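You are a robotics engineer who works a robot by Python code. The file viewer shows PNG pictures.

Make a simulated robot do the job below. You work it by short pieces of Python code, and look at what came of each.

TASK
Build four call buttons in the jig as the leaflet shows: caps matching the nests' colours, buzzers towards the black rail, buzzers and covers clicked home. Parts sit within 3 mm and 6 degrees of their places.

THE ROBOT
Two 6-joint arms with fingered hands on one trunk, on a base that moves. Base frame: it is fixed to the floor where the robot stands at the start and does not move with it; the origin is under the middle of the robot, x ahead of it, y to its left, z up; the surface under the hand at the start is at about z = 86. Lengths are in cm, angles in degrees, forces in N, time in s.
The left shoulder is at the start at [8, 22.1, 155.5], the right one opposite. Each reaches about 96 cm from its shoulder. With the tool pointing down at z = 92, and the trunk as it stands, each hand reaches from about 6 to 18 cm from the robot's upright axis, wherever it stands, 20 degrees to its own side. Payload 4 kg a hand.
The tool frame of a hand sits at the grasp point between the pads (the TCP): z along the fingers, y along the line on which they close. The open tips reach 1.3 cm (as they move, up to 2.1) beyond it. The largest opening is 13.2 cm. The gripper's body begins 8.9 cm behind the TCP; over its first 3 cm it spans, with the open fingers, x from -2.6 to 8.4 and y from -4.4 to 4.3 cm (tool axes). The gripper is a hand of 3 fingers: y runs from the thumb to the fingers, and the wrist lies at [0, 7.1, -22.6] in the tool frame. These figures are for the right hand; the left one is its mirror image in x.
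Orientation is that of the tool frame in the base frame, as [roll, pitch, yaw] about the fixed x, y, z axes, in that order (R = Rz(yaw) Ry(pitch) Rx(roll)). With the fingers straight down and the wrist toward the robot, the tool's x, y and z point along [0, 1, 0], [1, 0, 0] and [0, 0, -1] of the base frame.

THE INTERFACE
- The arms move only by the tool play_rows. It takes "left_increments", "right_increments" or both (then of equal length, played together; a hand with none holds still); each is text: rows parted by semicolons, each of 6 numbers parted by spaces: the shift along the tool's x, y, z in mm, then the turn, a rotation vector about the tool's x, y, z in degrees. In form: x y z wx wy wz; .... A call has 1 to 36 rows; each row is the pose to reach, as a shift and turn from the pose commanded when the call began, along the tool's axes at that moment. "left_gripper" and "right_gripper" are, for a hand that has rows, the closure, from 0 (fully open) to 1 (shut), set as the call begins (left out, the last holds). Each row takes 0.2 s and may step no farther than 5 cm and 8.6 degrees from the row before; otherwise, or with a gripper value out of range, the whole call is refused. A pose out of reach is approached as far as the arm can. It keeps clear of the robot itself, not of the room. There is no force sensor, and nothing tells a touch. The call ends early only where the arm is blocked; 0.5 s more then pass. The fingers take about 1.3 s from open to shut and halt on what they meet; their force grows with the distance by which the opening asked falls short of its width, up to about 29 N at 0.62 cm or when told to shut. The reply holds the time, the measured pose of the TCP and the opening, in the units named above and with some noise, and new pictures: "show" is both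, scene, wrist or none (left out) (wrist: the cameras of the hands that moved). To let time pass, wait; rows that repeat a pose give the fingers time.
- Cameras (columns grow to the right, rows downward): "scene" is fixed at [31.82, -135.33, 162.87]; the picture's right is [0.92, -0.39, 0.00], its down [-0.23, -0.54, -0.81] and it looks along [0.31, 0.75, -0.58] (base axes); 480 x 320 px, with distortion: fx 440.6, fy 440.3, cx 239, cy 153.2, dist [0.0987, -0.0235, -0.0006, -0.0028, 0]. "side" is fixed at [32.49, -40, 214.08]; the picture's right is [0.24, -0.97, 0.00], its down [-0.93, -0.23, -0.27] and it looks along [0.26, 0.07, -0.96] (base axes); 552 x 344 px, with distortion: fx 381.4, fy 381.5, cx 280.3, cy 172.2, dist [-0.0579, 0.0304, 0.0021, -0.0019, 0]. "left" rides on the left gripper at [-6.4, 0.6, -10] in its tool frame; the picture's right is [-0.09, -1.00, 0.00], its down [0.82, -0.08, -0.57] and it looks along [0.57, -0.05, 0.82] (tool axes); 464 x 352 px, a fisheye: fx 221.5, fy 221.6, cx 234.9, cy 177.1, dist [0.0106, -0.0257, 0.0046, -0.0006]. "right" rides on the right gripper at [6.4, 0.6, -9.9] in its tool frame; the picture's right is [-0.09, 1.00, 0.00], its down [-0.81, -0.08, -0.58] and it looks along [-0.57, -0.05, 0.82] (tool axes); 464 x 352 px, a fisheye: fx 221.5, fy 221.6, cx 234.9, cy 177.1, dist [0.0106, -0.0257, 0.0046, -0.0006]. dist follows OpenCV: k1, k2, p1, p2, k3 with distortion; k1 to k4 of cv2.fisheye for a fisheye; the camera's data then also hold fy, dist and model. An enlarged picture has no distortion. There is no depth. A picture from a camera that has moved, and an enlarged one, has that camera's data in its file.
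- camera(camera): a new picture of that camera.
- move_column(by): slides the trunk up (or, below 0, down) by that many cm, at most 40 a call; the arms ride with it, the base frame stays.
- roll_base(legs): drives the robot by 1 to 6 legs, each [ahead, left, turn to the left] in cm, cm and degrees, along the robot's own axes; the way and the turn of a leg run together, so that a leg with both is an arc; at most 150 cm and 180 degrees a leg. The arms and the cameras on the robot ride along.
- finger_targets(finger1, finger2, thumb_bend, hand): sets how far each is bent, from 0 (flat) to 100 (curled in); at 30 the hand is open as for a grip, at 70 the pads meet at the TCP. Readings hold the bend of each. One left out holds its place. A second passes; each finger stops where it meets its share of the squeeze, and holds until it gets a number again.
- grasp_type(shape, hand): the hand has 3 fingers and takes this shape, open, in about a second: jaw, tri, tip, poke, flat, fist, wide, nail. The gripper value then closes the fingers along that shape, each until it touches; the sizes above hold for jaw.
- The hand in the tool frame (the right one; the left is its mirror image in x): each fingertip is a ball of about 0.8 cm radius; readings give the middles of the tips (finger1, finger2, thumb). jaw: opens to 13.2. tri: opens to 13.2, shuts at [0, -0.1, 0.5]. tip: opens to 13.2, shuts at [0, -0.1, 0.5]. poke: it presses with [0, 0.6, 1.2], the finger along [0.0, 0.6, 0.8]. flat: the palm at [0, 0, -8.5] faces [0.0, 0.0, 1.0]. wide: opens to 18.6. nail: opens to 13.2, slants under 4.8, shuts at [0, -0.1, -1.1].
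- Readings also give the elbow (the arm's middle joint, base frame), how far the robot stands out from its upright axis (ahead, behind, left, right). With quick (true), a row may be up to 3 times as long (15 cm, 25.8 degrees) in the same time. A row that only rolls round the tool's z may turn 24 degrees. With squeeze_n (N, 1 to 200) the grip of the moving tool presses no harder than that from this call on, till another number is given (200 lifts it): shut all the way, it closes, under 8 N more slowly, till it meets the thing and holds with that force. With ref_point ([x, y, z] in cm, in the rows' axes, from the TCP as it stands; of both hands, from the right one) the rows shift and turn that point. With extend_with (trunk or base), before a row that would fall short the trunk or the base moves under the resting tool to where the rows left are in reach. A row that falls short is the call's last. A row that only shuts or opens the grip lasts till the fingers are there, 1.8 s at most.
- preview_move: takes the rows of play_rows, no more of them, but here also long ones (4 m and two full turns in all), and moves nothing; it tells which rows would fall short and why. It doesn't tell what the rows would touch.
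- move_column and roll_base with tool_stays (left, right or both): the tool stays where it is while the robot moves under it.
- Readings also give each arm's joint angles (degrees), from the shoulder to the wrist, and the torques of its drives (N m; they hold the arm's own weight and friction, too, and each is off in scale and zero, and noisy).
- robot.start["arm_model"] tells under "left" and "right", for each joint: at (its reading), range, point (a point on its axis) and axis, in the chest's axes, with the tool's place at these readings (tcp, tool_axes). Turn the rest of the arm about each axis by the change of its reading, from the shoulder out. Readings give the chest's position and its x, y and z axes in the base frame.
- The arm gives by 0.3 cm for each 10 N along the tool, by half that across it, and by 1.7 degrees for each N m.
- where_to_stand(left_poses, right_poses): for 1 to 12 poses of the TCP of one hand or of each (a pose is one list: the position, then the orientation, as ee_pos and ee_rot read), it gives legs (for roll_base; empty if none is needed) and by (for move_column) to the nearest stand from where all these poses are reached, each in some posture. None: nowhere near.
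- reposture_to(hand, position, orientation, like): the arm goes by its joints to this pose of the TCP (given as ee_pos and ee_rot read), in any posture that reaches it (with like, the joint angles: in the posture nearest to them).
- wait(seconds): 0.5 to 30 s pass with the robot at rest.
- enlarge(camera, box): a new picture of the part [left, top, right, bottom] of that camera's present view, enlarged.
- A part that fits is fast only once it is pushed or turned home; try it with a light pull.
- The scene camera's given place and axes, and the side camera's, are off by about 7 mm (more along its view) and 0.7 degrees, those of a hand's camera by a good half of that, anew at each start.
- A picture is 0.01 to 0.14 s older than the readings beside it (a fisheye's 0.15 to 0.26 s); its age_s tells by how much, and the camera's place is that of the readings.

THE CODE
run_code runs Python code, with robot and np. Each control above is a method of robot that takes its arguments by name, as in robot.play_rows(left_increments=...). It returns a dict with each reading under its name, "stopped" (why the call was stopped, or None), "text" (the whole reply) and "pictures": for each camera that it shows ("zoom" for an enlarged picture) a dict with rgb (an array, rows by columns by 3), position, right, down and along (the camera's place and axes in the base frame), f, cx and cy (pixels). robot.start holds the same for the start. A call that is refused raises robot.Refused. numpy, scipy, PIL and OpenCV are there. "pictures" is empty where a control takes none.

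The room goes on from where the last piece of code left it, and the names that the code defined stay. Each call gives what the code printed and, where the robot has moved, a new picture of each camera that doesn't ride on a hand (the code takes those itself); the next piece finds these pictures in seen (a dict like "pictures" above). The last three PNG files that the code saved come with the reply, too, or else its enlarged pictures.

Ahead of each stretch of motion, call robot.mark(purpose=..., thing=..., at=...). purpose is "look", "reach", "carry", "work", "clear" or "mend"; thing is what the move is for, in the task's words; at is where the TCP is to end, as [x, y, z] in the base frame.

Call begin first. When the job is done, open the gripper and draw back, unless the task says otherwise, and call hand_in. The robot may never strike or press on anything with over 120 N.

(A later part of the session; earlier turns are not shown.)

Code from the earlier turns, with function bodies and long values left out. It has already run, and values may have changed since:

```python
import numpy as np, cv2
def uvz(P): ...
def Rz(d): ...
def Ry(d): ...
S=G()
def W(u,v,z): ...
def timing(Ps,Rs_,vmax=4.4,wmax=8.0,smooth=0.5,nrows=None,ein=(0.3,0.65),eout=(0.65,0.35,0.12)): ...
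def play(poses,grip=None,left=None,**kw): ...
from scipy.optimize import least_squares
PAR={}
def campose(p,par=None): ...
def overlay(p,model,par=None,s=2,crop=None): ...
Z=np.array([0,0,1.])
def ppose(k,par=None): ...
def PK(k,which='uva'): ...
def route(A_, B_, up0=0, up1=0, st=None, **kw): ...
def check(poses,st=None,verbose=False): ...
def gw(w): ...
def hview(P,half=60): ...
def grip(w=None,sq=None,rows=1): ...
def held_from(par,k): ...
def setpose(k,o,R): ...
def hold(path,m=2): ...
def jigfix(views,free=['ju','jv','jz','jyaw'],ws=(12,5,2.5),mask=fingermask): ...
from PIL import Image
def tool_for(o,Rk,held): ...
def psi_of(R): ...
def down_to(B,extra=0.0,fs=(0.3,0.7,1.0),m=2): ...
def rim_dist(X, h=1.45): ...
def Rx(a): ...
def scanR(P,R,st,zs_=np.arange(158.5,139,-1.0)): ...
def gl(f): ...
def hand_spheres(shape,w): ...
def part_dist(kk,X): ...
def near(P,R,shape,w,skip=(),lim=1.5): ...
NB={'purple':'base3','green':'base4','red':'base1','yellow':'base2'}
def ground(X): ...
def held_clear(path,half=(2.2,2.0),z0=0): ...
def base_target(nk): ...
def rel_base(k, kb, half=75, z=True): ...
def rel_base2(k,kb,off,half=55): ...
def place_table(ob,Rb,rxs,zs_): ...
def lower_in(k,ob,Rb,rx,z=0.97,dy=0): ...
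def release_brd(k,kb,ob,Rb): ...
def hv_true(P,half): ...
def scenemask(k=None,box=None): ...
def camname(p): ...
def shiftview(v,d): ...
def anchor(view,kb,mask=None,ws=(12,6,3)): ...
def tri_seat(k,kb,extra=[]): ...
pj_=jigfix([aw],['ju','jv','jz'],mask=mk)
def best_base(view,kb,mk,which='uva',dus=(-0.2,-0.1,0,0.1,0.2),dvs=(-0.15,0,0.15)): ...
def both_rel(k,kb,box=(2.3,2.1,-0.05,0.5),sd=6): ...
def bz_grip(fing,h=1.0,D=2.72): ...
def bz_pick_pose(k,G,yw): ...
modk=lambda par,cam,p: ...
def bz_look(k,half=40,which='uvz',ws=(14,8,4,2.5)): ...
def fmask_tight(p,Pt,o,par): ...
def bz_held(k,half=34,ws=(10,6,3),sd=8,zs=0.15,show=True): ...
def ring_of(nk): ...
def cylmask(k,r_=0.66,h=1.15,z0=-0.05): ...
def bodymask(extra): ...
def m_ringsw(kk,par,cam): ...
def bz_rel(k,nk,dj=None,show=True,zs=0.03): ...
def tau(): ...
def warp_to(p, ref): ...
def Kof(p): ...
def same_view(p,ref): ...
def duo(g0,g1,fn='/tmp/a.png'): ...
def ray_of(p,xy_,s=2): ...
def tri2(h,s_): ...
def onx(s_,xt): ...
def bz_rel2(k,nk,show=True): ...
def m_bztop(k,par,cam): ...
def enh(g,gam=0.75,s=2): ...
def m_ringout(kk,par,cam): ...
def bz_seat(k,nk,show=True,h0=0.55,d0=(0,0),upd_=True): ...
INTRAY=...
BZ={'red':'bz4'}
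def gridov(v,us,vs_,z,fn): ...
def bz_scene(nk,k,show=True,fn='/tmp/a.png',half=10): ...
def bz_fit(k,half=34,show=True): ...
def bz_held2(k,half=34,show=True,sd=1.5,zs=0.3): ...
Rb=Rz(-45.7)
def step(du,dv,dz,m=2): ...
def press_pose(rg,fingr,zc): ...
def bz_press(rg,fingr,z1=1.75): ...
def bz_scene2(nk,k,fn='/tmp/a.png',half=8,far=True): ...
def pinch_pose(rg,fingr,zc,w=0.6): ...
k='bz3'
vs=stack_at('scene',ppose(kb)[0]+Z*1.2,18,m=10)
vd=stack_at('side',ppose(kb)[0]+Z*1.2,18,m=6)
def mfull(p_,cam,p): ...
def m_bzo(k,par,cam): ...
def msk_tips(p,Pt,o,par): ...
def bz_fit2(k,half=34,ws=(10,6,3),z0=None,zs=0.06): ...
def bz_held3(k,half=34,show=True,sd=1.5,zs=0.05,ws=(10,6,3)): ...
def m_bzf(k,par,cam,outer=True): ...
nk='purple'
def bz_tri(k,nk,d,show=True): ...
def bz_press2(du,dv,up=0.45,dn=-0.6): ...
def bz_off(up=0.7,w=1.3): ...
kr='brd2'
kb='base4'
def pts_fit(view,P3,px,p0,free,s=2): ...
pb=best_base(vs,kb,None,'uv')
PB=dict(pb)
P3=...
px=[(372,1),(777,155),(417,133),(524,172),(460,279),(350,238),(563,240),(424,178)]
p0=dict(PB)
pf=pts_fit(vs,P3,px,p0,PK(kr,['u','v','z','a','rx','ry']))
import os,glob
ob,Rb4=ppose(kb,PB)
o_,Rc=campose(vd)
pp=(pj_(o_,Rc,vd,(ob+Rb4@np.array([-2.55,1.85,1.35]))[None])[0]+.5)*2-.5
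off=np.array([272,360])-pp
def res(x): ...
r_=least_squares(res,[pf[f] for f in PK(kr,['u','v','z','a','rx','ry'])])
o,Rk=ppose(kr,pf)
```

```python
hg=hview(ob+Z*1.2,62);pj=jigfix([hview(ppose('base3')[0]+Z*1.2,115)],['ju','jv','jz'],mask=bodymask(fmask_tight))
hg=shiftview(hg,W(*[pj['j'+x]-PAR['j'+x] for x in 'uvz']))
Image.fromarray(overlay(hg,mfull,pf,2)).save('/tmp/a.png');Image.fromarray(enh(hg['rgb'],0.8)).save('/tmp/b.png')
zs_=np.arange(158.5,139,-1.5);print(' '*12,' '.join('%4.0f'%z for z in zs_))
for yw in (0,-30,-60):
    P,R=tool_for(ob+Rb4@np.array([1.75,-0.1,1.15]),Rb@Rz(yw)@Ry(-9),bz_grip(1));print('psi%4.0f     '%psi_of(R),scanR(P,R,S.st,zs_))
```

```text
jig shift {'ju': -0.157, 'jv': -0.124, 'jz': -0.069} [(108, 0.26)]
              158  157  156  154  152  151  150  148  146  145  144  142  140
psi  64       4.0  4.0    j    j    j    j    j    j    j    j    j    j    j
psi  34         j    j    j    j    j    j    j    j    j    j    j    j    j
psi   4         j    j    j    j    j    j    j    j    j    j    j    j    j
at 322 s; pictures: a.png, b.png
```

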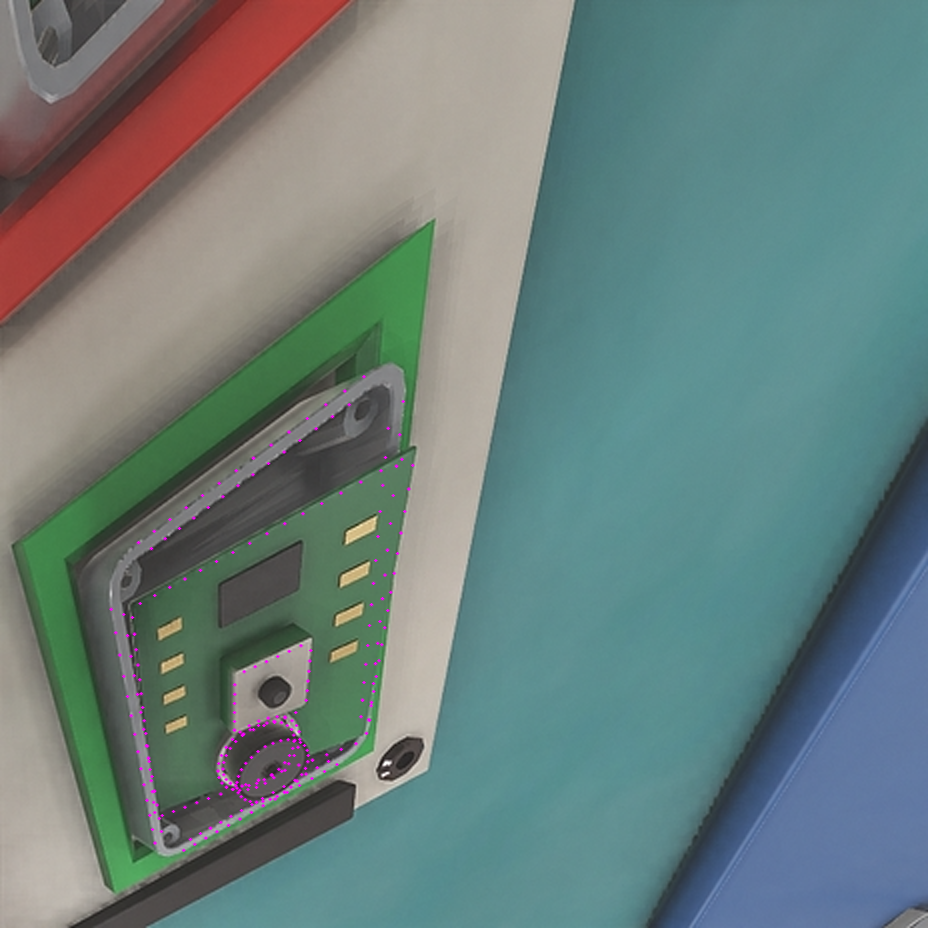

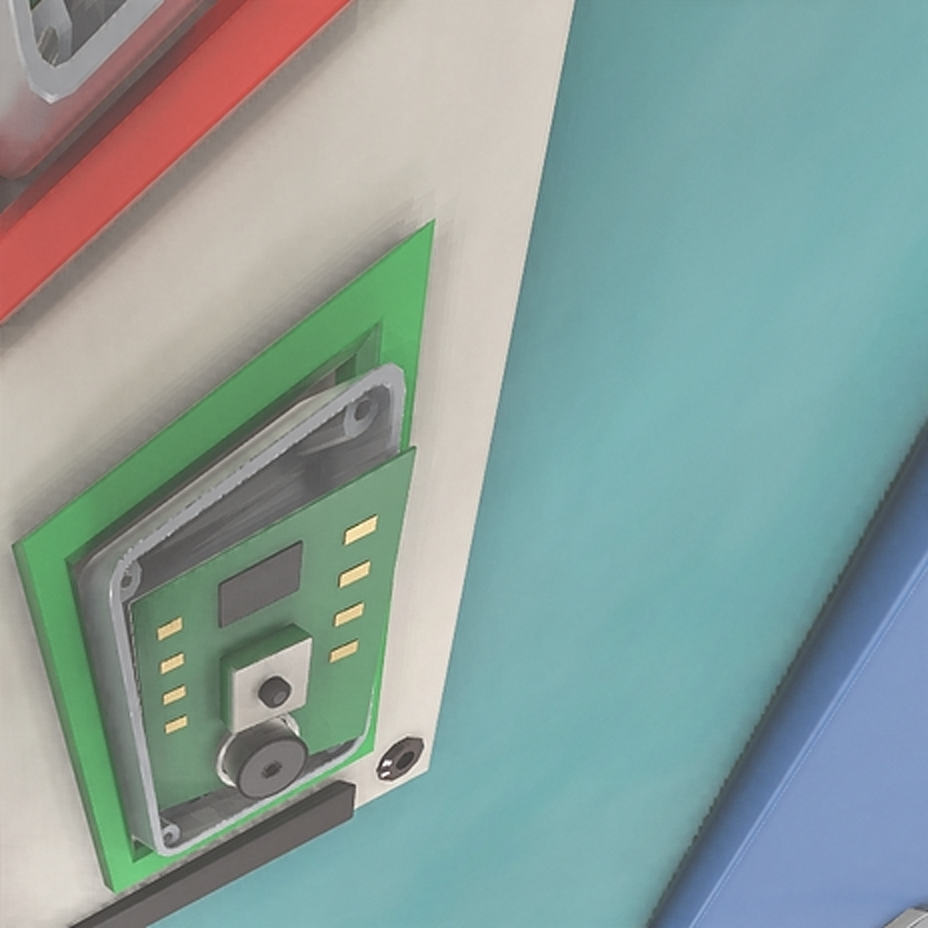

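```python
PF_G={x:pf[x] for x in pf if x.startswith('brd2_') or x.startswith('base4_')};PAR.update(PF_G)
k='bz2';PAR['bz2_z']=86.45;PAR['bz2_u']-=0.15;PAR['bz2_v']-=0.2;PAR['bz2_a']=0
S.st=(*S.st[:3],151.85)
Bk=bz_pick_pose(k,bz_grip(1),0);Hv=(Bk[0]+Z*1.5,Bk[1])
path=timing(*route(S.cmd['right'],Hv,1.8,1.5,zmin=90.6),vmax=4.2)
Q=check(path);print(near(*Hv,'jaw',1.4,(k,)),near(*Bk,'jaw',1.4,(k,)),[near(*p,'jaw',1.4,(k,),1.0) for p in path[-6:]])
robot.mark(purpose='reach',thing='buzzer',at=Bk[0].round(1).tolist())
r=play(hold(path,3),grip=gw(1.4));a=bz_fit2(k,half=40,ws=(22,12,6,3))
```

```text
15 rows; leaflet 7.2 wall 24.6 self 6.2 jmargin 1.0 J4min 41 low 87.0 tilt 9 dq 12
{'green': 1.47} {'green': 1.28} [{}, {}, {}, {}, {}, {}]
t 326.1 stop None uvz [95.43 12.04 89.43] err [ 0.2  -0.    0.04] [-0.3  0.1  0.2] w 1.43 chest 151.81 q [-36.7, 36.5, 0.0, 40.1, -16.9, -110.8, -28.6]
[94.645 11.951 86.326] z0 86.31 [(57, 0.13)] tips [[0.2, 1.88, 2.69], [2.39, 0.77, 2.58], [-0.07, -1.49, 2.58]] in tool [ 0.57 -0.33  3.07]
at 326 s; pictures: scene, side, a.png
```

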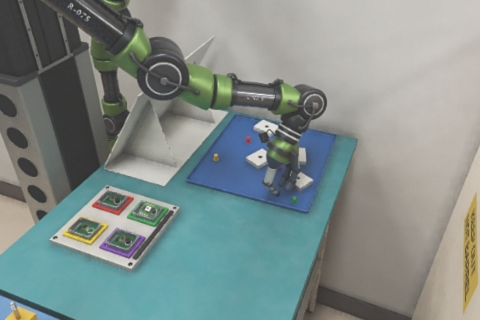

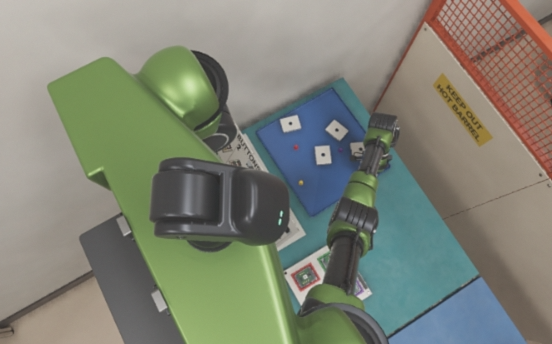

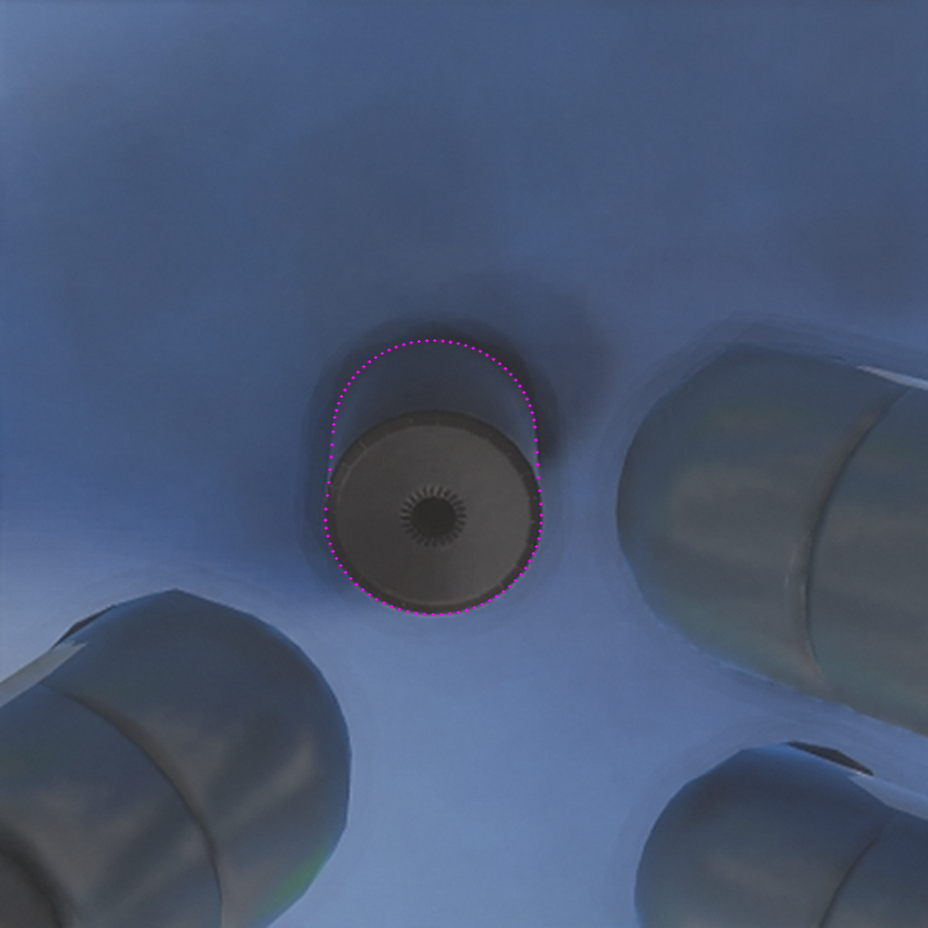

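```python
Bk=bz_pick_pose(k,bz_grip(1,h=1.03),0);check([Bk])
r=down_to(Bk,extra=0.06);print(tau());a=bz_fit2(k);print(bz_grip(1,h=1.03)[0].round(2))
```

```text
1 rows; leaflet 9.5 wall 24.8 self 20.3 jmargin 7.9 J4min 36 low 85.4 tilt 2 dq 0
t 327.3 stop None uvz [95.44 11.73 87.88] err [ 0.22 -0.14  0.14] [ 0.1  0.1 -0.2] w 1.44 chest 151.81 q [-36.2, 37.4, 0.0, 35.8, -15.9, -107.4, -27.8]
[ 1.  18.1 -0.4  5.7 -0.4 -0.2  0. ]
[94.695 12.065 86.262] z0 86.29 [(26, 0.61)] tips [[0.06, 1.55, 1.13], [2.24, 0.42, 0.99], [-0.24, -1.82, 0.97]] in tool [0.58 0.08 1.5 ]
[ 0.58 -0.04  1.48]
at 327 s; pictures: scene, side, a.png
```

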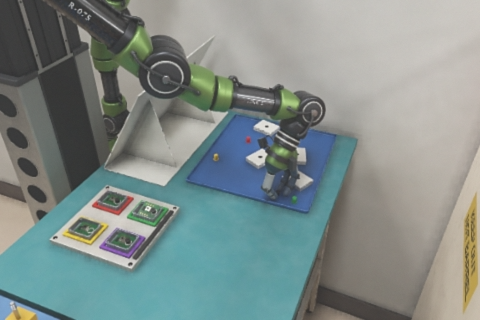

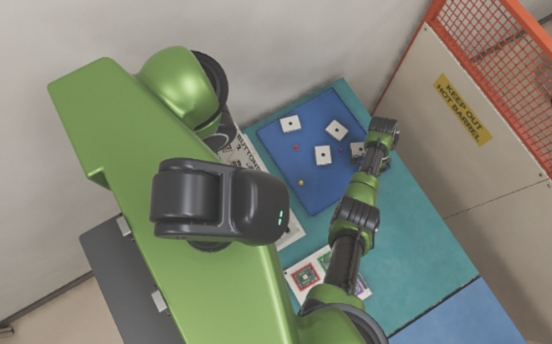

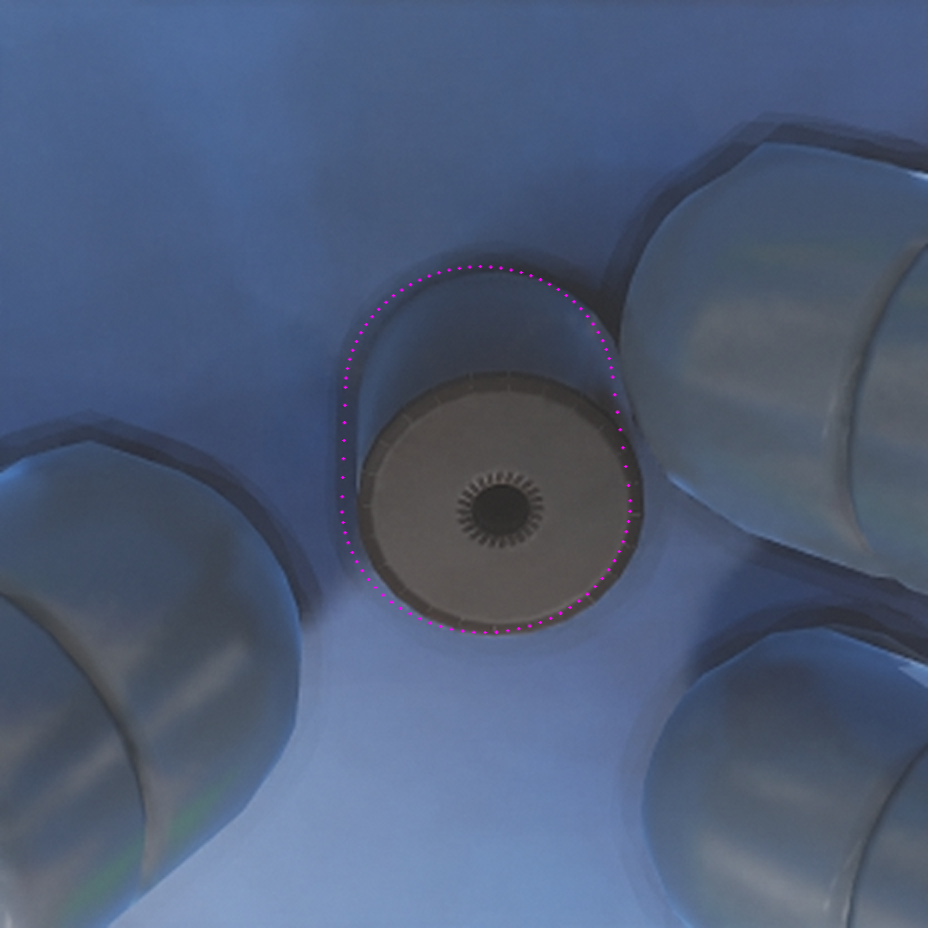

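```python
PAR['bz2_u']+=0.03;PAR['bz2_v']+=0.05;a=bz_fit2(k,ws=(6,4,3))
h=held_from(PAR,k)[0];P,R=S.cmd['right'];dl=R@np.array([h[0]-0.58,h[1]+0.02,0])*0.8;dl[2]=0;print(uvz(dl))
r=play(hold([(P+dl,R)],1));S.held=(np.array([0.56,-0.03,1.48]),held_from(PAR,k)[1])
r=grip(w=0.45,sq=2.5);print(tau());aref=bz_held3(k,sd=1,zs=0.05,ws=(18,10,6,3))
```

```text
[94.778 12.089 86.188] z0 86.29 [(49, 0.19)] tips [[-0.03, 1.53, 1.2], [2.15, 0.39, 1.06], [-0.32, -1.85, 1.05]] in tool [0.51 0.13 1.57]
[0.10123796 0.08608976 0.        ]
t 327.8 stop None uvz [95.44 11.87 88.06] err [ 0.19 -0.03  0.32] [-0.1  0.2 -0.3] w 1.25 chest 151.82 q [-36.2, 37.8, 0.0, 35.1, -15.9, -107.2, -27.7]
t 328.7 stop None uvz [95.49 11.8  87.86] err [ 0.17 -0.11  0.12] [-0.1  0.2 -0.3] w 0.82 chest 151.81 q [-36.2, 37.9, 0.0, 34.8, -15.9, -106.9, -27.7]
tips [[1.17, 1.21, 0.52], [-1.23, 1.02, 0.46], [0.03, -1.16, 0.32]]
[ 0.5 17.7 -0.2  5.9 -0.2 -0.5 -0. ]
[(46, 0.13)] held [ 0.526 -0.037  1.446] change [-0.034 -0.007 -0.034] [ 2.15 -1.39 -0.01] sd z 0.024 tips [[-0.01, 1.31, 1.05], [2.05, 0.07, 0.98], [-0.06, -1.32, 1.01]]
at 329 s; pictures: scene, side, a.png
```

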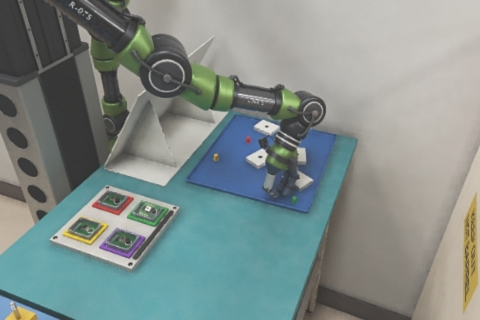

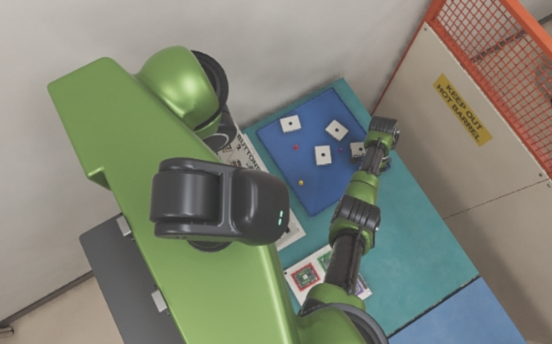

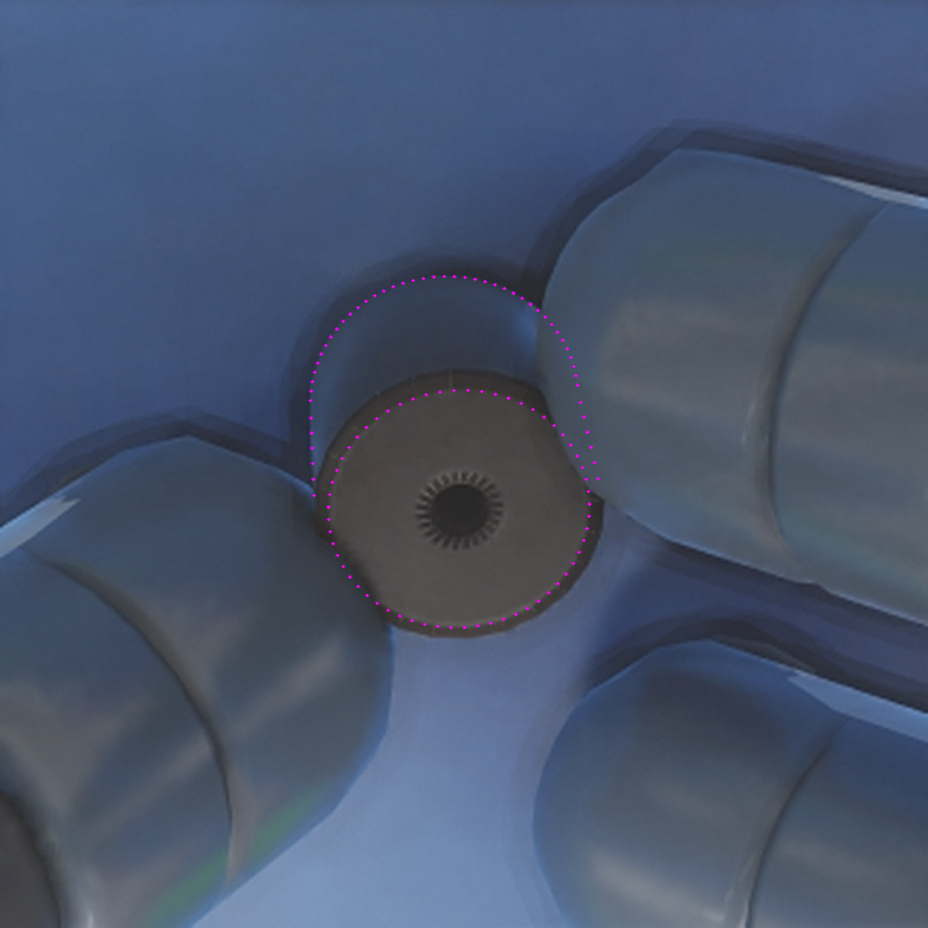

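```python
nk='yellow';kb=NB[nk]
B=tool_for(ring_of(nk)+Z*1.45+W(-0.05,0,0),Rb@Ry(-9),S.held);print(psi_of(B[1]))
path=timing(*route(S.cmd['right'],B,2.2,1.5,zmin=91.0,wtilt=0.4),vmax=3.6,wmax=7.5,ein=(0.15,0.35,0.7),eout=(0.7,0.45,0.25,0.1))
Q=check(path,verbose=True);print(held_clear(path,(0.6,0.6)),[near(*p,'jaw',0.8,(k,),1.0) for p in path[:8]])
assert Q is not None and held_clear(path,(0.6,0.6))[3:-4].min()>1
robot.mark(purpose='carry',thing='buzzer',at=B[0].round(1).tolist())
r=play(hold(path,3));print(r['right_fingertips'],tau())
INTRAY.remove(k);H0=S.held
a=bz_held3(k,sd=3,zs=0.05,show=False);duo(aref['rgb'],same_view(a,aref),'/tmp/c.png')
d=bz_rel2(k,nk);dep,rayt=bz_tri(k,nk,d)
```

```text
64.08766583354907
0 [95.3 11.7 88.3] [ -36.   37.   37.  -16. -108.  -29.] c9.4 w24.9 s20.3 low85.8 tilt3
1 [95.6 11.6 89.4] [ -36.   35.   42.  -17. -111.  -31.] c8.9 w25.1 s20.0 low87.0 tilt3
2 [96.5 10.9 91.1] [ -35.   32.   50.  -21. -112.  -37.] c8.3 w25.9 s19.5 low88.7 tilt4
3 [97.3  9.4 92.4] [ -34.   28.   59.  -25. -112.  -46.] c7.6 w27.6 s18.9 low90.0 tilt6
4 [96.9  6.7 93.5] [ -33.   23.   70.  -30. -111.  -56.] c7.0 w30.2 s17.9 low90.9 tilt7
5 [95.2  3.7 93.9] [ -32.   16.   80.  -33. -110.  -63.] c7.5 w33.1 s16.8 low91.3 tilt7
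6 [93.   1.1 93.9] [ -31.   11.   87.  -35. -110.  -67.] c8.2 w35.6 s15.7 low91.3 tilt7
7 [90.5 -1.4 93.7] [ -30.    5.   94.  -36. -110.  -70.] c8.5 w38.0 s14.7 low91.2 tilt6
8 [87.9 -3.6 93.6] [ -29.    0.  100.  -36. -110.  -71.] c8.8 w40.2 s13.8 low91.1 tilt6
9 [85.2 -5.8 93.5] [ -28.   -5.  105.  -36. -110.  -72.] c9.8 w42.2 s12.1 low91.0 tilt6
10 [82.3 -7.8 93.6] [ -27.  -10.  110.  -36. -110.  -72.] c10.4 w44.2 s10.5 low91.0 tilt6
11 [79.4 -9.7 93.7] [ -26.  -15.  114.  -36. -110.  -71.] c10.5 w46.2 s9.4 low91.1 tilt6
12 [ 76.5 -11.5  93.8] [ -25.  -20.  119.  -35. -110.  -69.] c10.2 w48.0 s8.7 low91.3 tilt6
13 [ 73.5 -13.2  94. ] [ -24.  -25.  123.  -34. -110.  -66.] c9.4 w49.8 s8.7 low91.5 tilt7
14 [ 70.4 -14.8  94.1] [ -23.  -31.  126.  -33. -109.  -63.] c9.2 w51.5 s9.1 low91.6 tilt7
15 [ 67.2 -16.3  94. ] [ -21.  -36.  129.  -31. -108.  -58.] c9.5 w53.1 s9.1 low91.4 tilt8
16 [ 64.  -17.5  93.3] [ -20.  -42.  130.  -29. -105.  -52.] c10.2 w54.6 s8.8 low90.7 tilt9
17 [ 61.9 -18.1  92.4] [ -19.  -45.  129.  -27. -103.  -47.] c10.8 w55.5 s8.6 low89.8 tilt9
18 [ 60.8 -18.4  91.4] [ -19.  -47.  128.  -26. -101.  -45.] c11.2 w55.9 s8.5 low88.7 tilt10
19 [ 60.3 -18.5  90.6] [-18. -47. 127. -26. -99. -43.] c11.3 w56.1 s8.4 low88.0 tilt10
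20 [ 60.2 -18.5  90.3] [-18. -47. 126. -26. -99. -43.] c11.4 w56.2 s8.4 low87.6 tilt10
21 rows; leaflet 7.0 wall 24.9 self 8.4 jmargin 2.8 J4min 37 low 85.8 tilt 10 dq 11
[-1.3 -0.1  1.6  2.9  3.9  5.8  5.8  5.6  5.5  5.5  5.5  5.6  4.   4.2
  3.7  3.5  3.4  1.9  0.9 -0.3 -0.6] [{}, {}, {}, {}, {}, {}, {}, {}]
t 334.4 stop None uvz [ 60.38 -18.32  90.34] err [0.28 0.01 0.02] [0.  0.2 0.2] w 0.81 chest 151.98 q [-20.2, -46.4, 0.0, 126.5, -25.0, -100.5, -41.8]
[[1.17, 1.21, 0.52], [-1.23, 1.02, 0.46], [0.0, -1.15, 0.44]] [-0.1 -5.2 -0.5  6.4 -0.3 -0.3  0.1]
[(57, 0.24)] held [ 0.5   -0.006  1.587] change [-0.026  0.032  0.141] [-0.47  0.72  0.07] sd z 0.025 tips [[-0.05, 1.3, 1.17], [2.01, 0.05, 1.14], [-0.07, -1.33, 1.05]]
jig shift {'ju': 0.039, 'jv': -0.037, 'jz': -0.048} [(129, 0.3)]
board [np.float64(0.051), np.float64(0.007)] [(38, 0.84)]
buzzer vs ring [-0.087  0.052  1.364] tilt [ 0.5 -8.4  0.1]
tips [[-0.32, 1.34, 2.53], [1.73, 0.1, 2.78], [-0.3, -1.29, 2.38]] tau [-0.1 -5.2 -0.5  6.4 -0.3 -0.3  0.1]
scene ring [np.float64(0.045), np.float64(-0.003)] [(42, 0.13)]
depth -0.036 [(18, 0.49)] offset [-0.105  0.058  1.395]
at 334 s; pictures: scene, side, c.png, a.png, b.png
```

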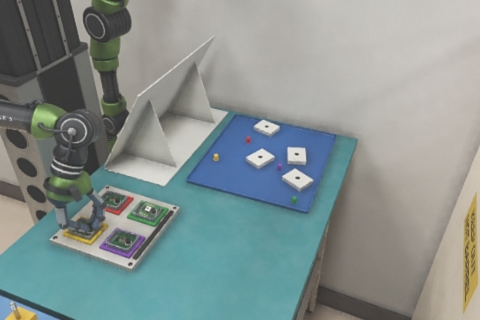

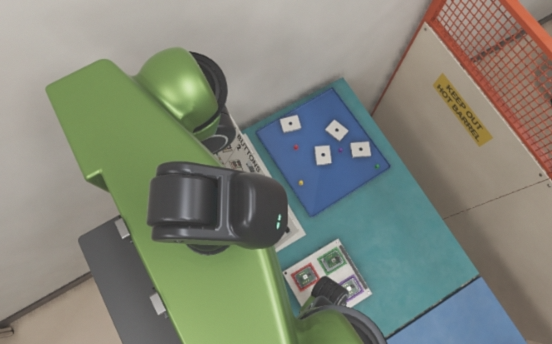

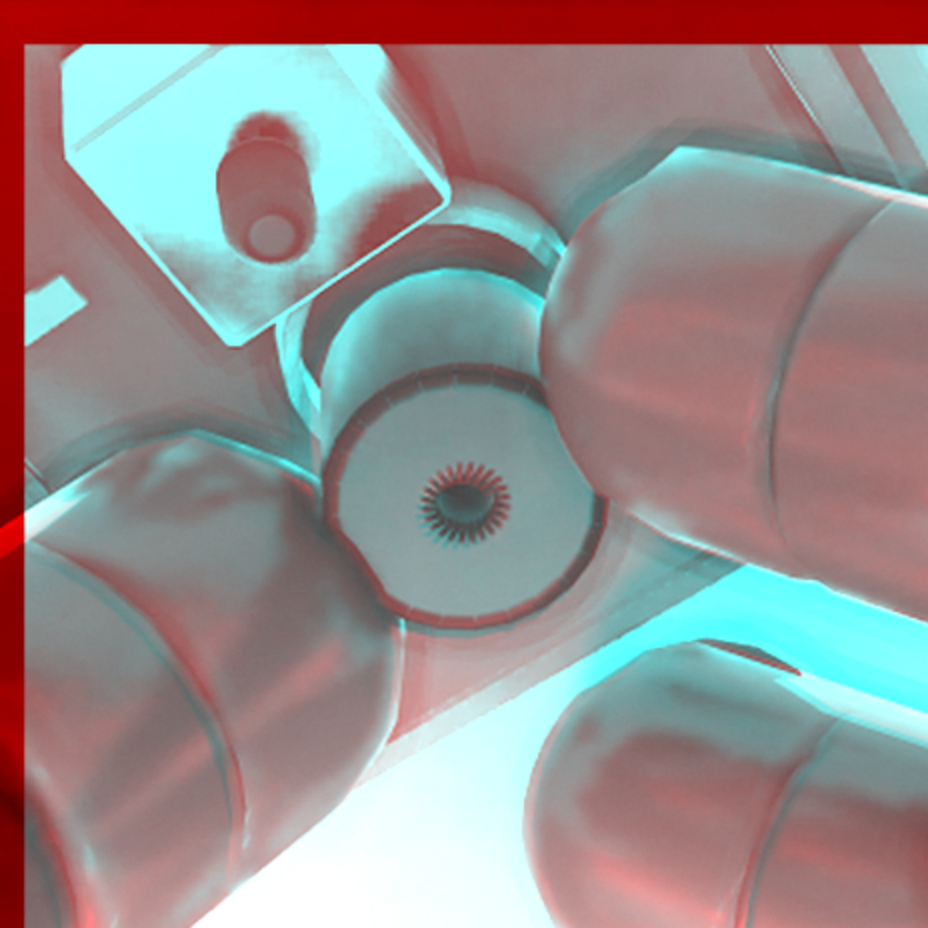

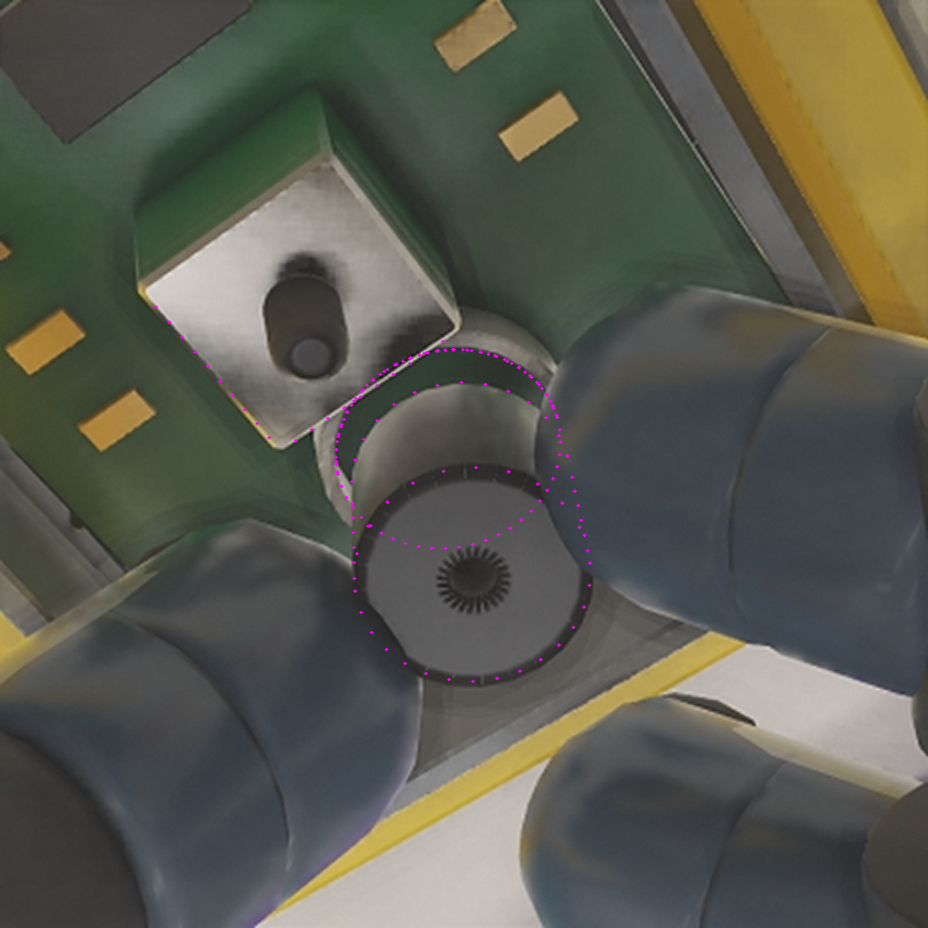

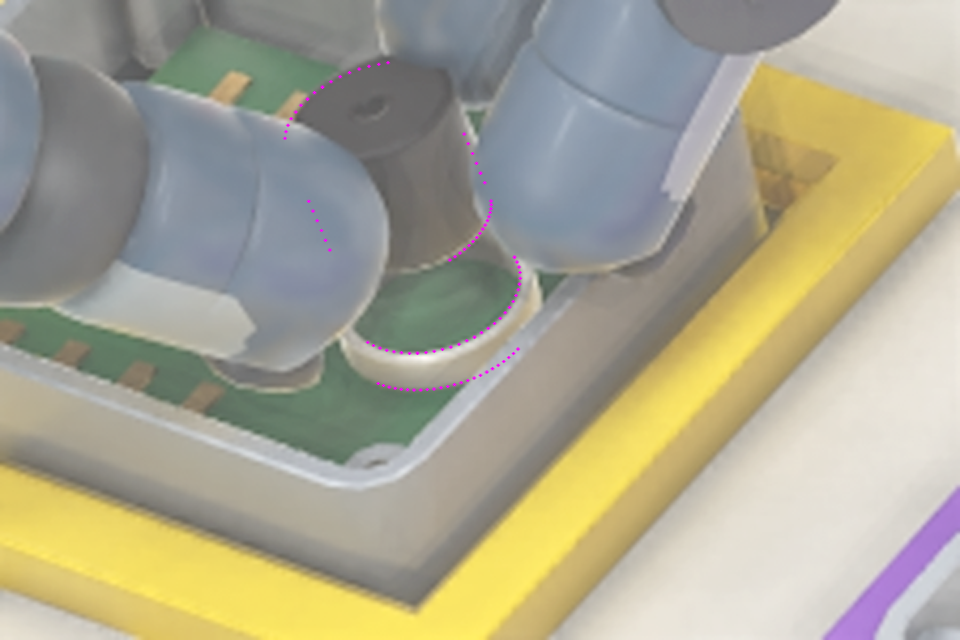

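```python
S.held=(S.held[0]-rayt*0.06,S.held[1]);PAR['brd1_u']+=0.048
r=step(0.125,-0.055,0,m=3);d=bz_rel2(k,nk);dep,rayt=bz_tri(k,nk,d)
```

```text
t 335.3 stop None uvz [ 60.42 -18.38  90.56] err [0.22 0.06 0.24] [0.  0.2 0.2] w 0.81 chest 151.98 q [-19.8, -46.3, 0.0, 126.7, -25.2, -100.5, -42.3]
jig shift {'ju': -0.049, 'jv': -0.121, 'jz': -0.157} [(149, 0.31)]
board [np.float64(-0.0), np.float64(0.013)] [(40, 0.46)]
buzzer vs ring [0.099 0.086 1.524] tilt [ 0.6 -8.5  0. ]
tips [[-0.1, 1.37, 2.64], [1.95, 0.12, 2.89], [-0.09, -1.27, 2.49]] tau [ 0.2 -5.1 -0.5  6.3 -0.4 -0.2  0. ]
scene ring [np.float64(-0.0), np.float64(-0.002)] [(41, 0.12)]
depth -0.029 [(23, 0.72)] offset [0.084 0.091 1.549]
at 335 s; pictures: scene, side, a.png, b.png
```

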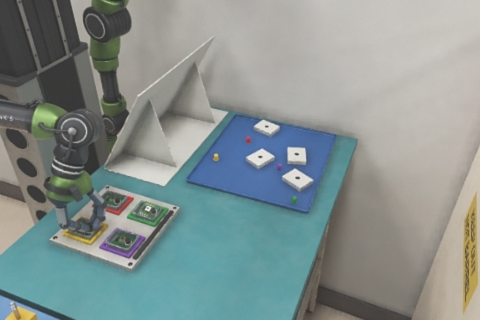

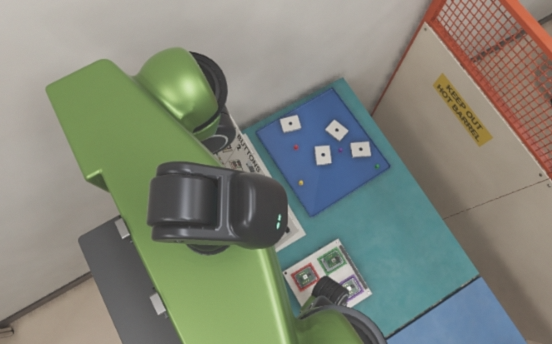

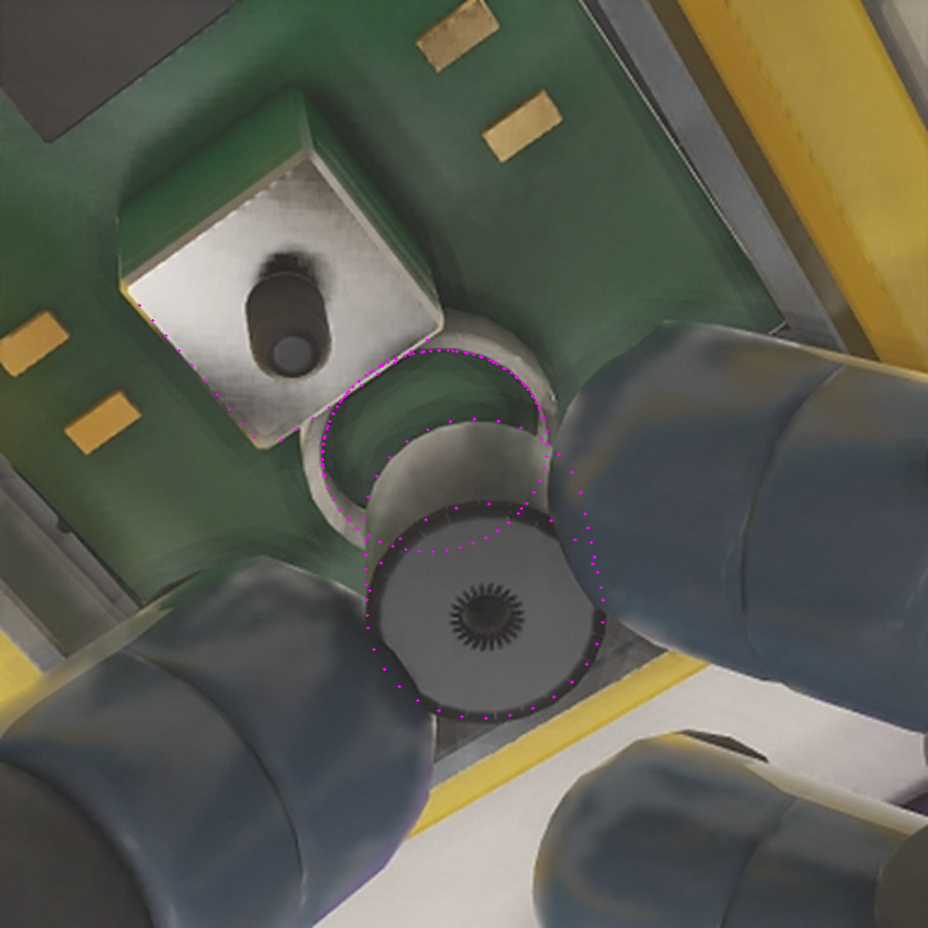

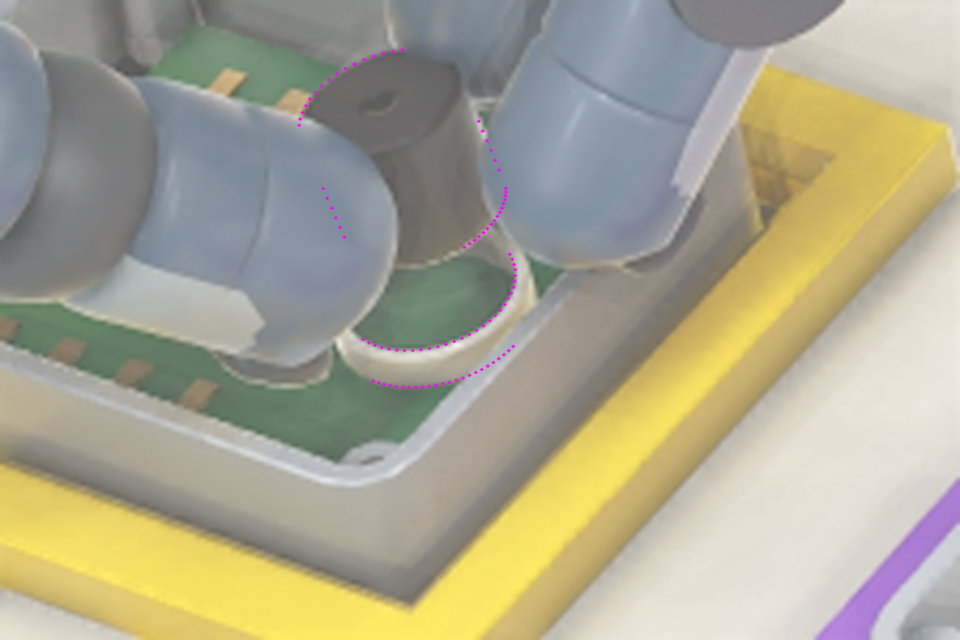

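```python
r=step(-0.04,-0.08,-0.15,m=4);d=bz_rel2(k,nk);dep,rayt=bz_tri(k,nk,d)
```

```text
t 336.4 stop None uvz [ 60.36 -18.49  90.49] err [0.18 0.06 0.32] [0.  0.2 0.2] w 0.81 chest 151.98 q [-19.2, -46.3, 0.0, 126.5, -25.4, -100.1, -42.7]
jig shift {'ju': -0.047, 'jv': -0.095, 'jz': -0.198} [(147, 0.3)]
board [np.float64(-0.007), np.float64(0.012)] [(45, 0.65)]
buzzer vs ring [ 0.064 -0.018  1.415] tilt [ 0.5 -8.4 -0. ]
tips [[-0.13, 1.26, 2.53], [1.91, 0.01, 2.78], [-0.12, -1.37, 2.38]] tau [ 0.3 -5.6 -0.3  6.5 -0.4 -0.2  0. ]
scene ring [np.float64(-0.001), np.float64(-0.003)] [(38, 0.16)]
depth -0.026 [(20, 0.63)] offset [ 0.051 -0.014  1.437]
at 336 s; pictures: scene, side, a.png, b.png
```

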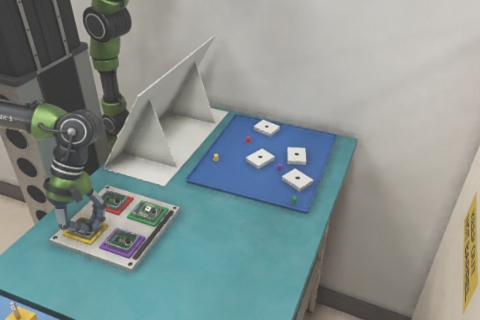

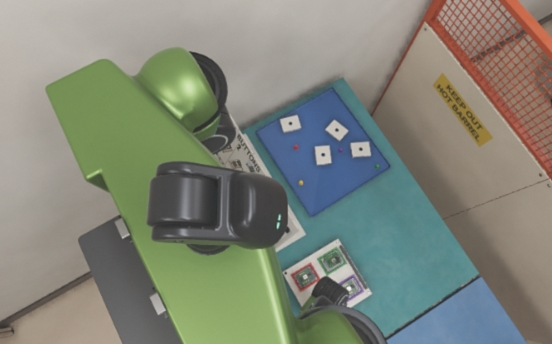

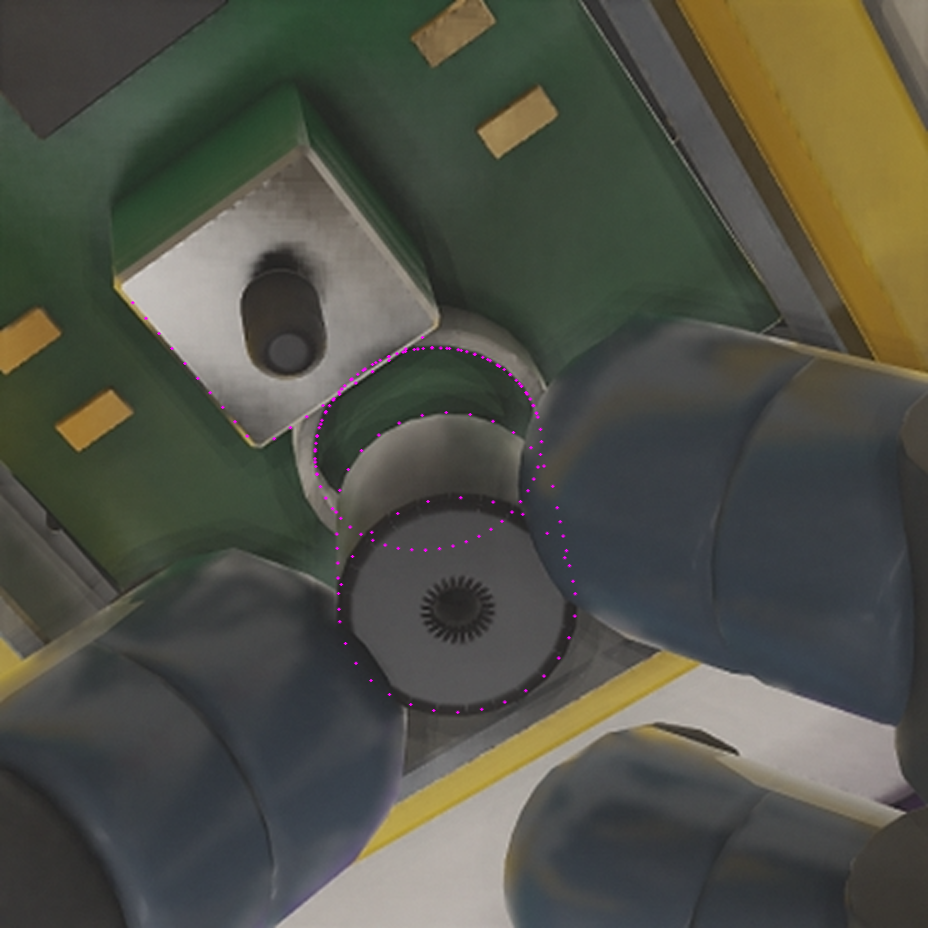

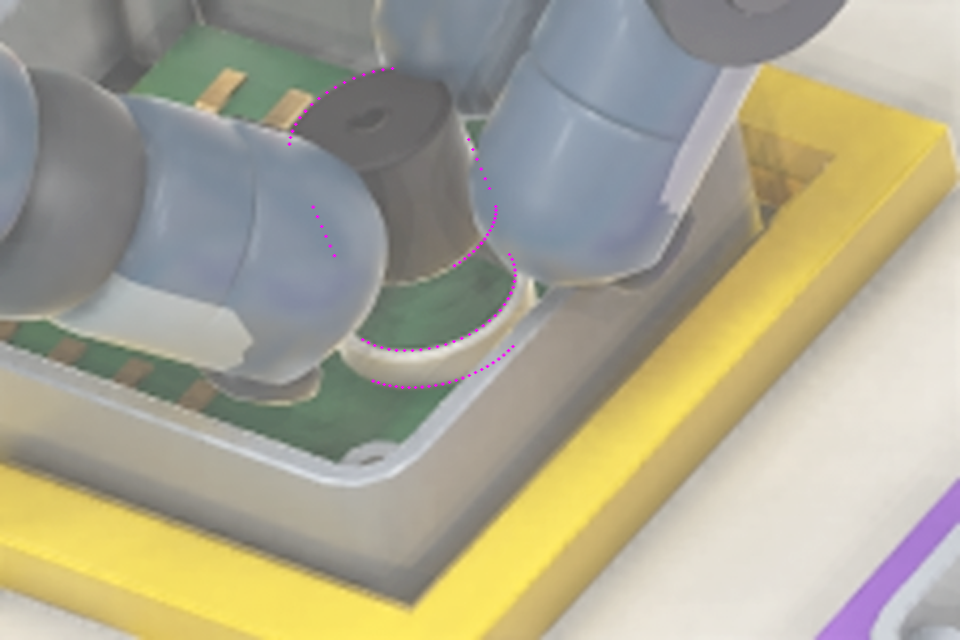

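```python
robot.mark(purpose='clear',thing='buzzer',at=S.cmd['right'][0].round(1).tolist())
r=grip(w=1.25,rows=2)
_=bz_scene2(nk,k,'/tmp/b.png')
Image.fromarray(enh(hview(ring_of(nk)+Z*1.2,34)['rgb'])).save('/tmp/a.png')
```

```text
t 337.5 stop None uvz [ 60.36 -18.48  90.49] err [0.19 0.06 0.32] [0.  0.2 0.2] w 1.39 chest 151.98 q [-19.2, -46.3, 0.0, 126.5, -25.4, -100.1, -42.7]
tips [[1.19, 1.43, 0.5], [-1.26, 1.3, 0.48], [-0.07, -1.51, 0.4]]
yellow ring [np.float64(0.003), np.float64(-0.006)] [(36, 0.16)]
at 338 s; pictures: scene, side, b.png, a.png
```

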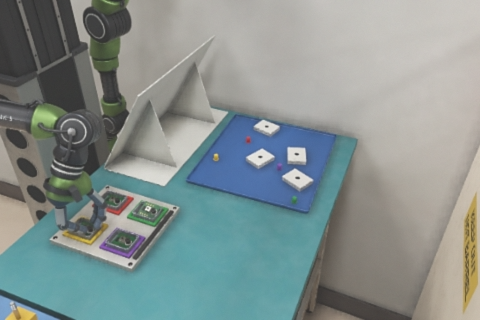

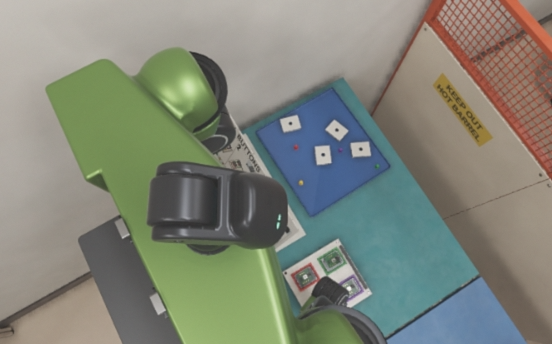

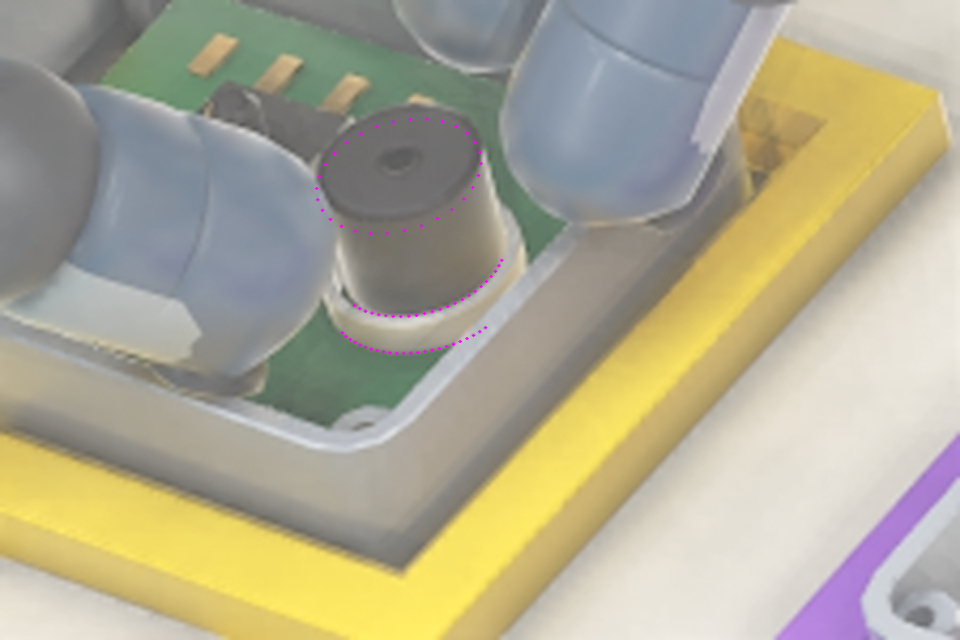

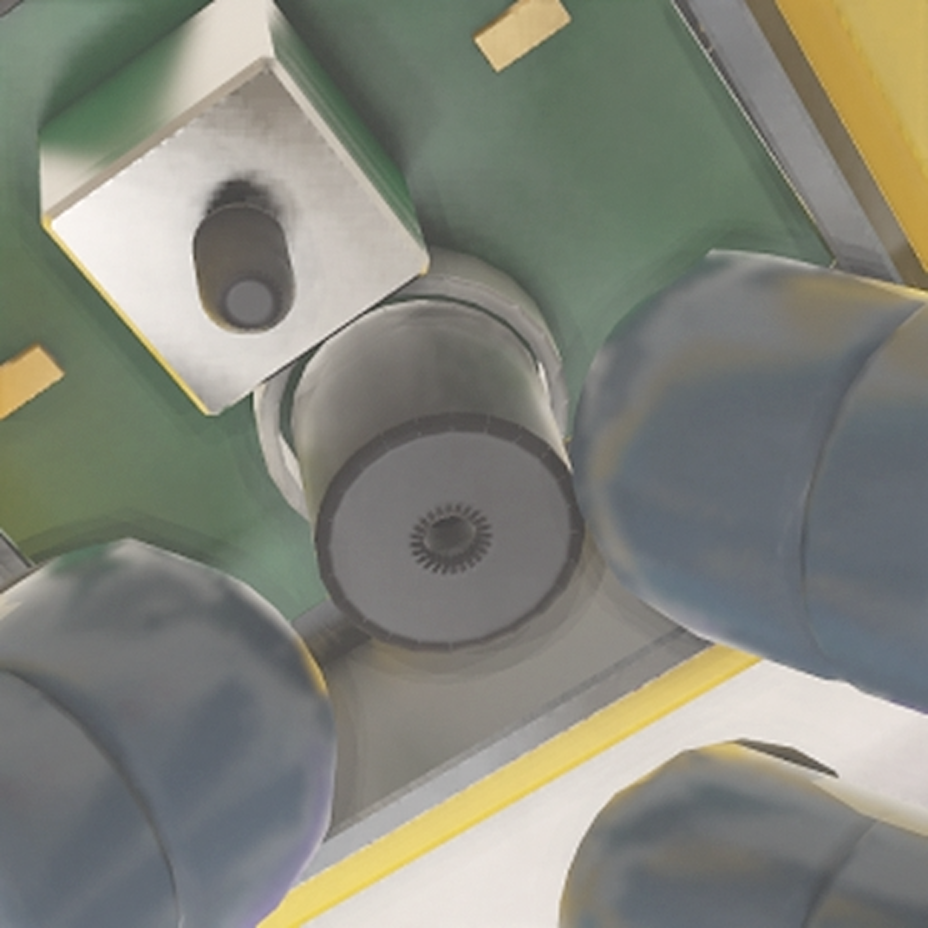

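```python
r=bz_press2(0.08,0.05,up=0.45,dn=-0.6)
r=bz_off(up=0.72)
_=bz_scene2(nk,k,'/tmp/b.png')
```

```text
t 338.3 stop None uvz [ 60.56 -18.41  90.95] err [ 0.3  -0.01  0.23] [0.  0.2 0.2] w 1.37 chest 151.98 q [-19.5, -46.5, 0.0, 127.4, -25.3, -100.9, -42.8]
t 339.7 stop None uvz [ 60.54 -18.4   90.19] err [0.28 0.01 0.62] [0.1 0.1 0.2] w 0.0 chest 151.76 q [-18.5, -46.0, 0.0, 126.0, -25.5, -99.6, -43.3]
[ 0.8 -5.6 -0.4  2.3  0.2  0.2 -0. ] [[1.21, 0.74, 0.39], [-1.21, 0.23, 0.3], [-0.01, -0.57, 0.29]]
t 340.6 stop None uvz [ 60.43 -18.37  90.44] err [0.23 0.11 0.15] [0.  0.3 0.1] w 0.0 chest 151.85 q [-19.3, -46.1, 0.0, 126.5, -25.3, -100.3, -42.7]
t 341.6 stop None uvz [ 60.44 -18.38  90.44] err [0.23 0.1  0.15] [0.  0.3 0.1] w 1.27 chest 151.86 q [-19.4, -46.1, 0.0, 126.5, -25.3, -100.3, -42.7]
tips [[1.27, 1.44, 0.55], [-1.27, 1.37, 0.45], [0.11, -1.55, 0.51]]
yellow ring [np.float64(-0.018), np.float64(-0.059)] [(38, 0.12)]
at 342 s; pictures: scene, side, b.png
```

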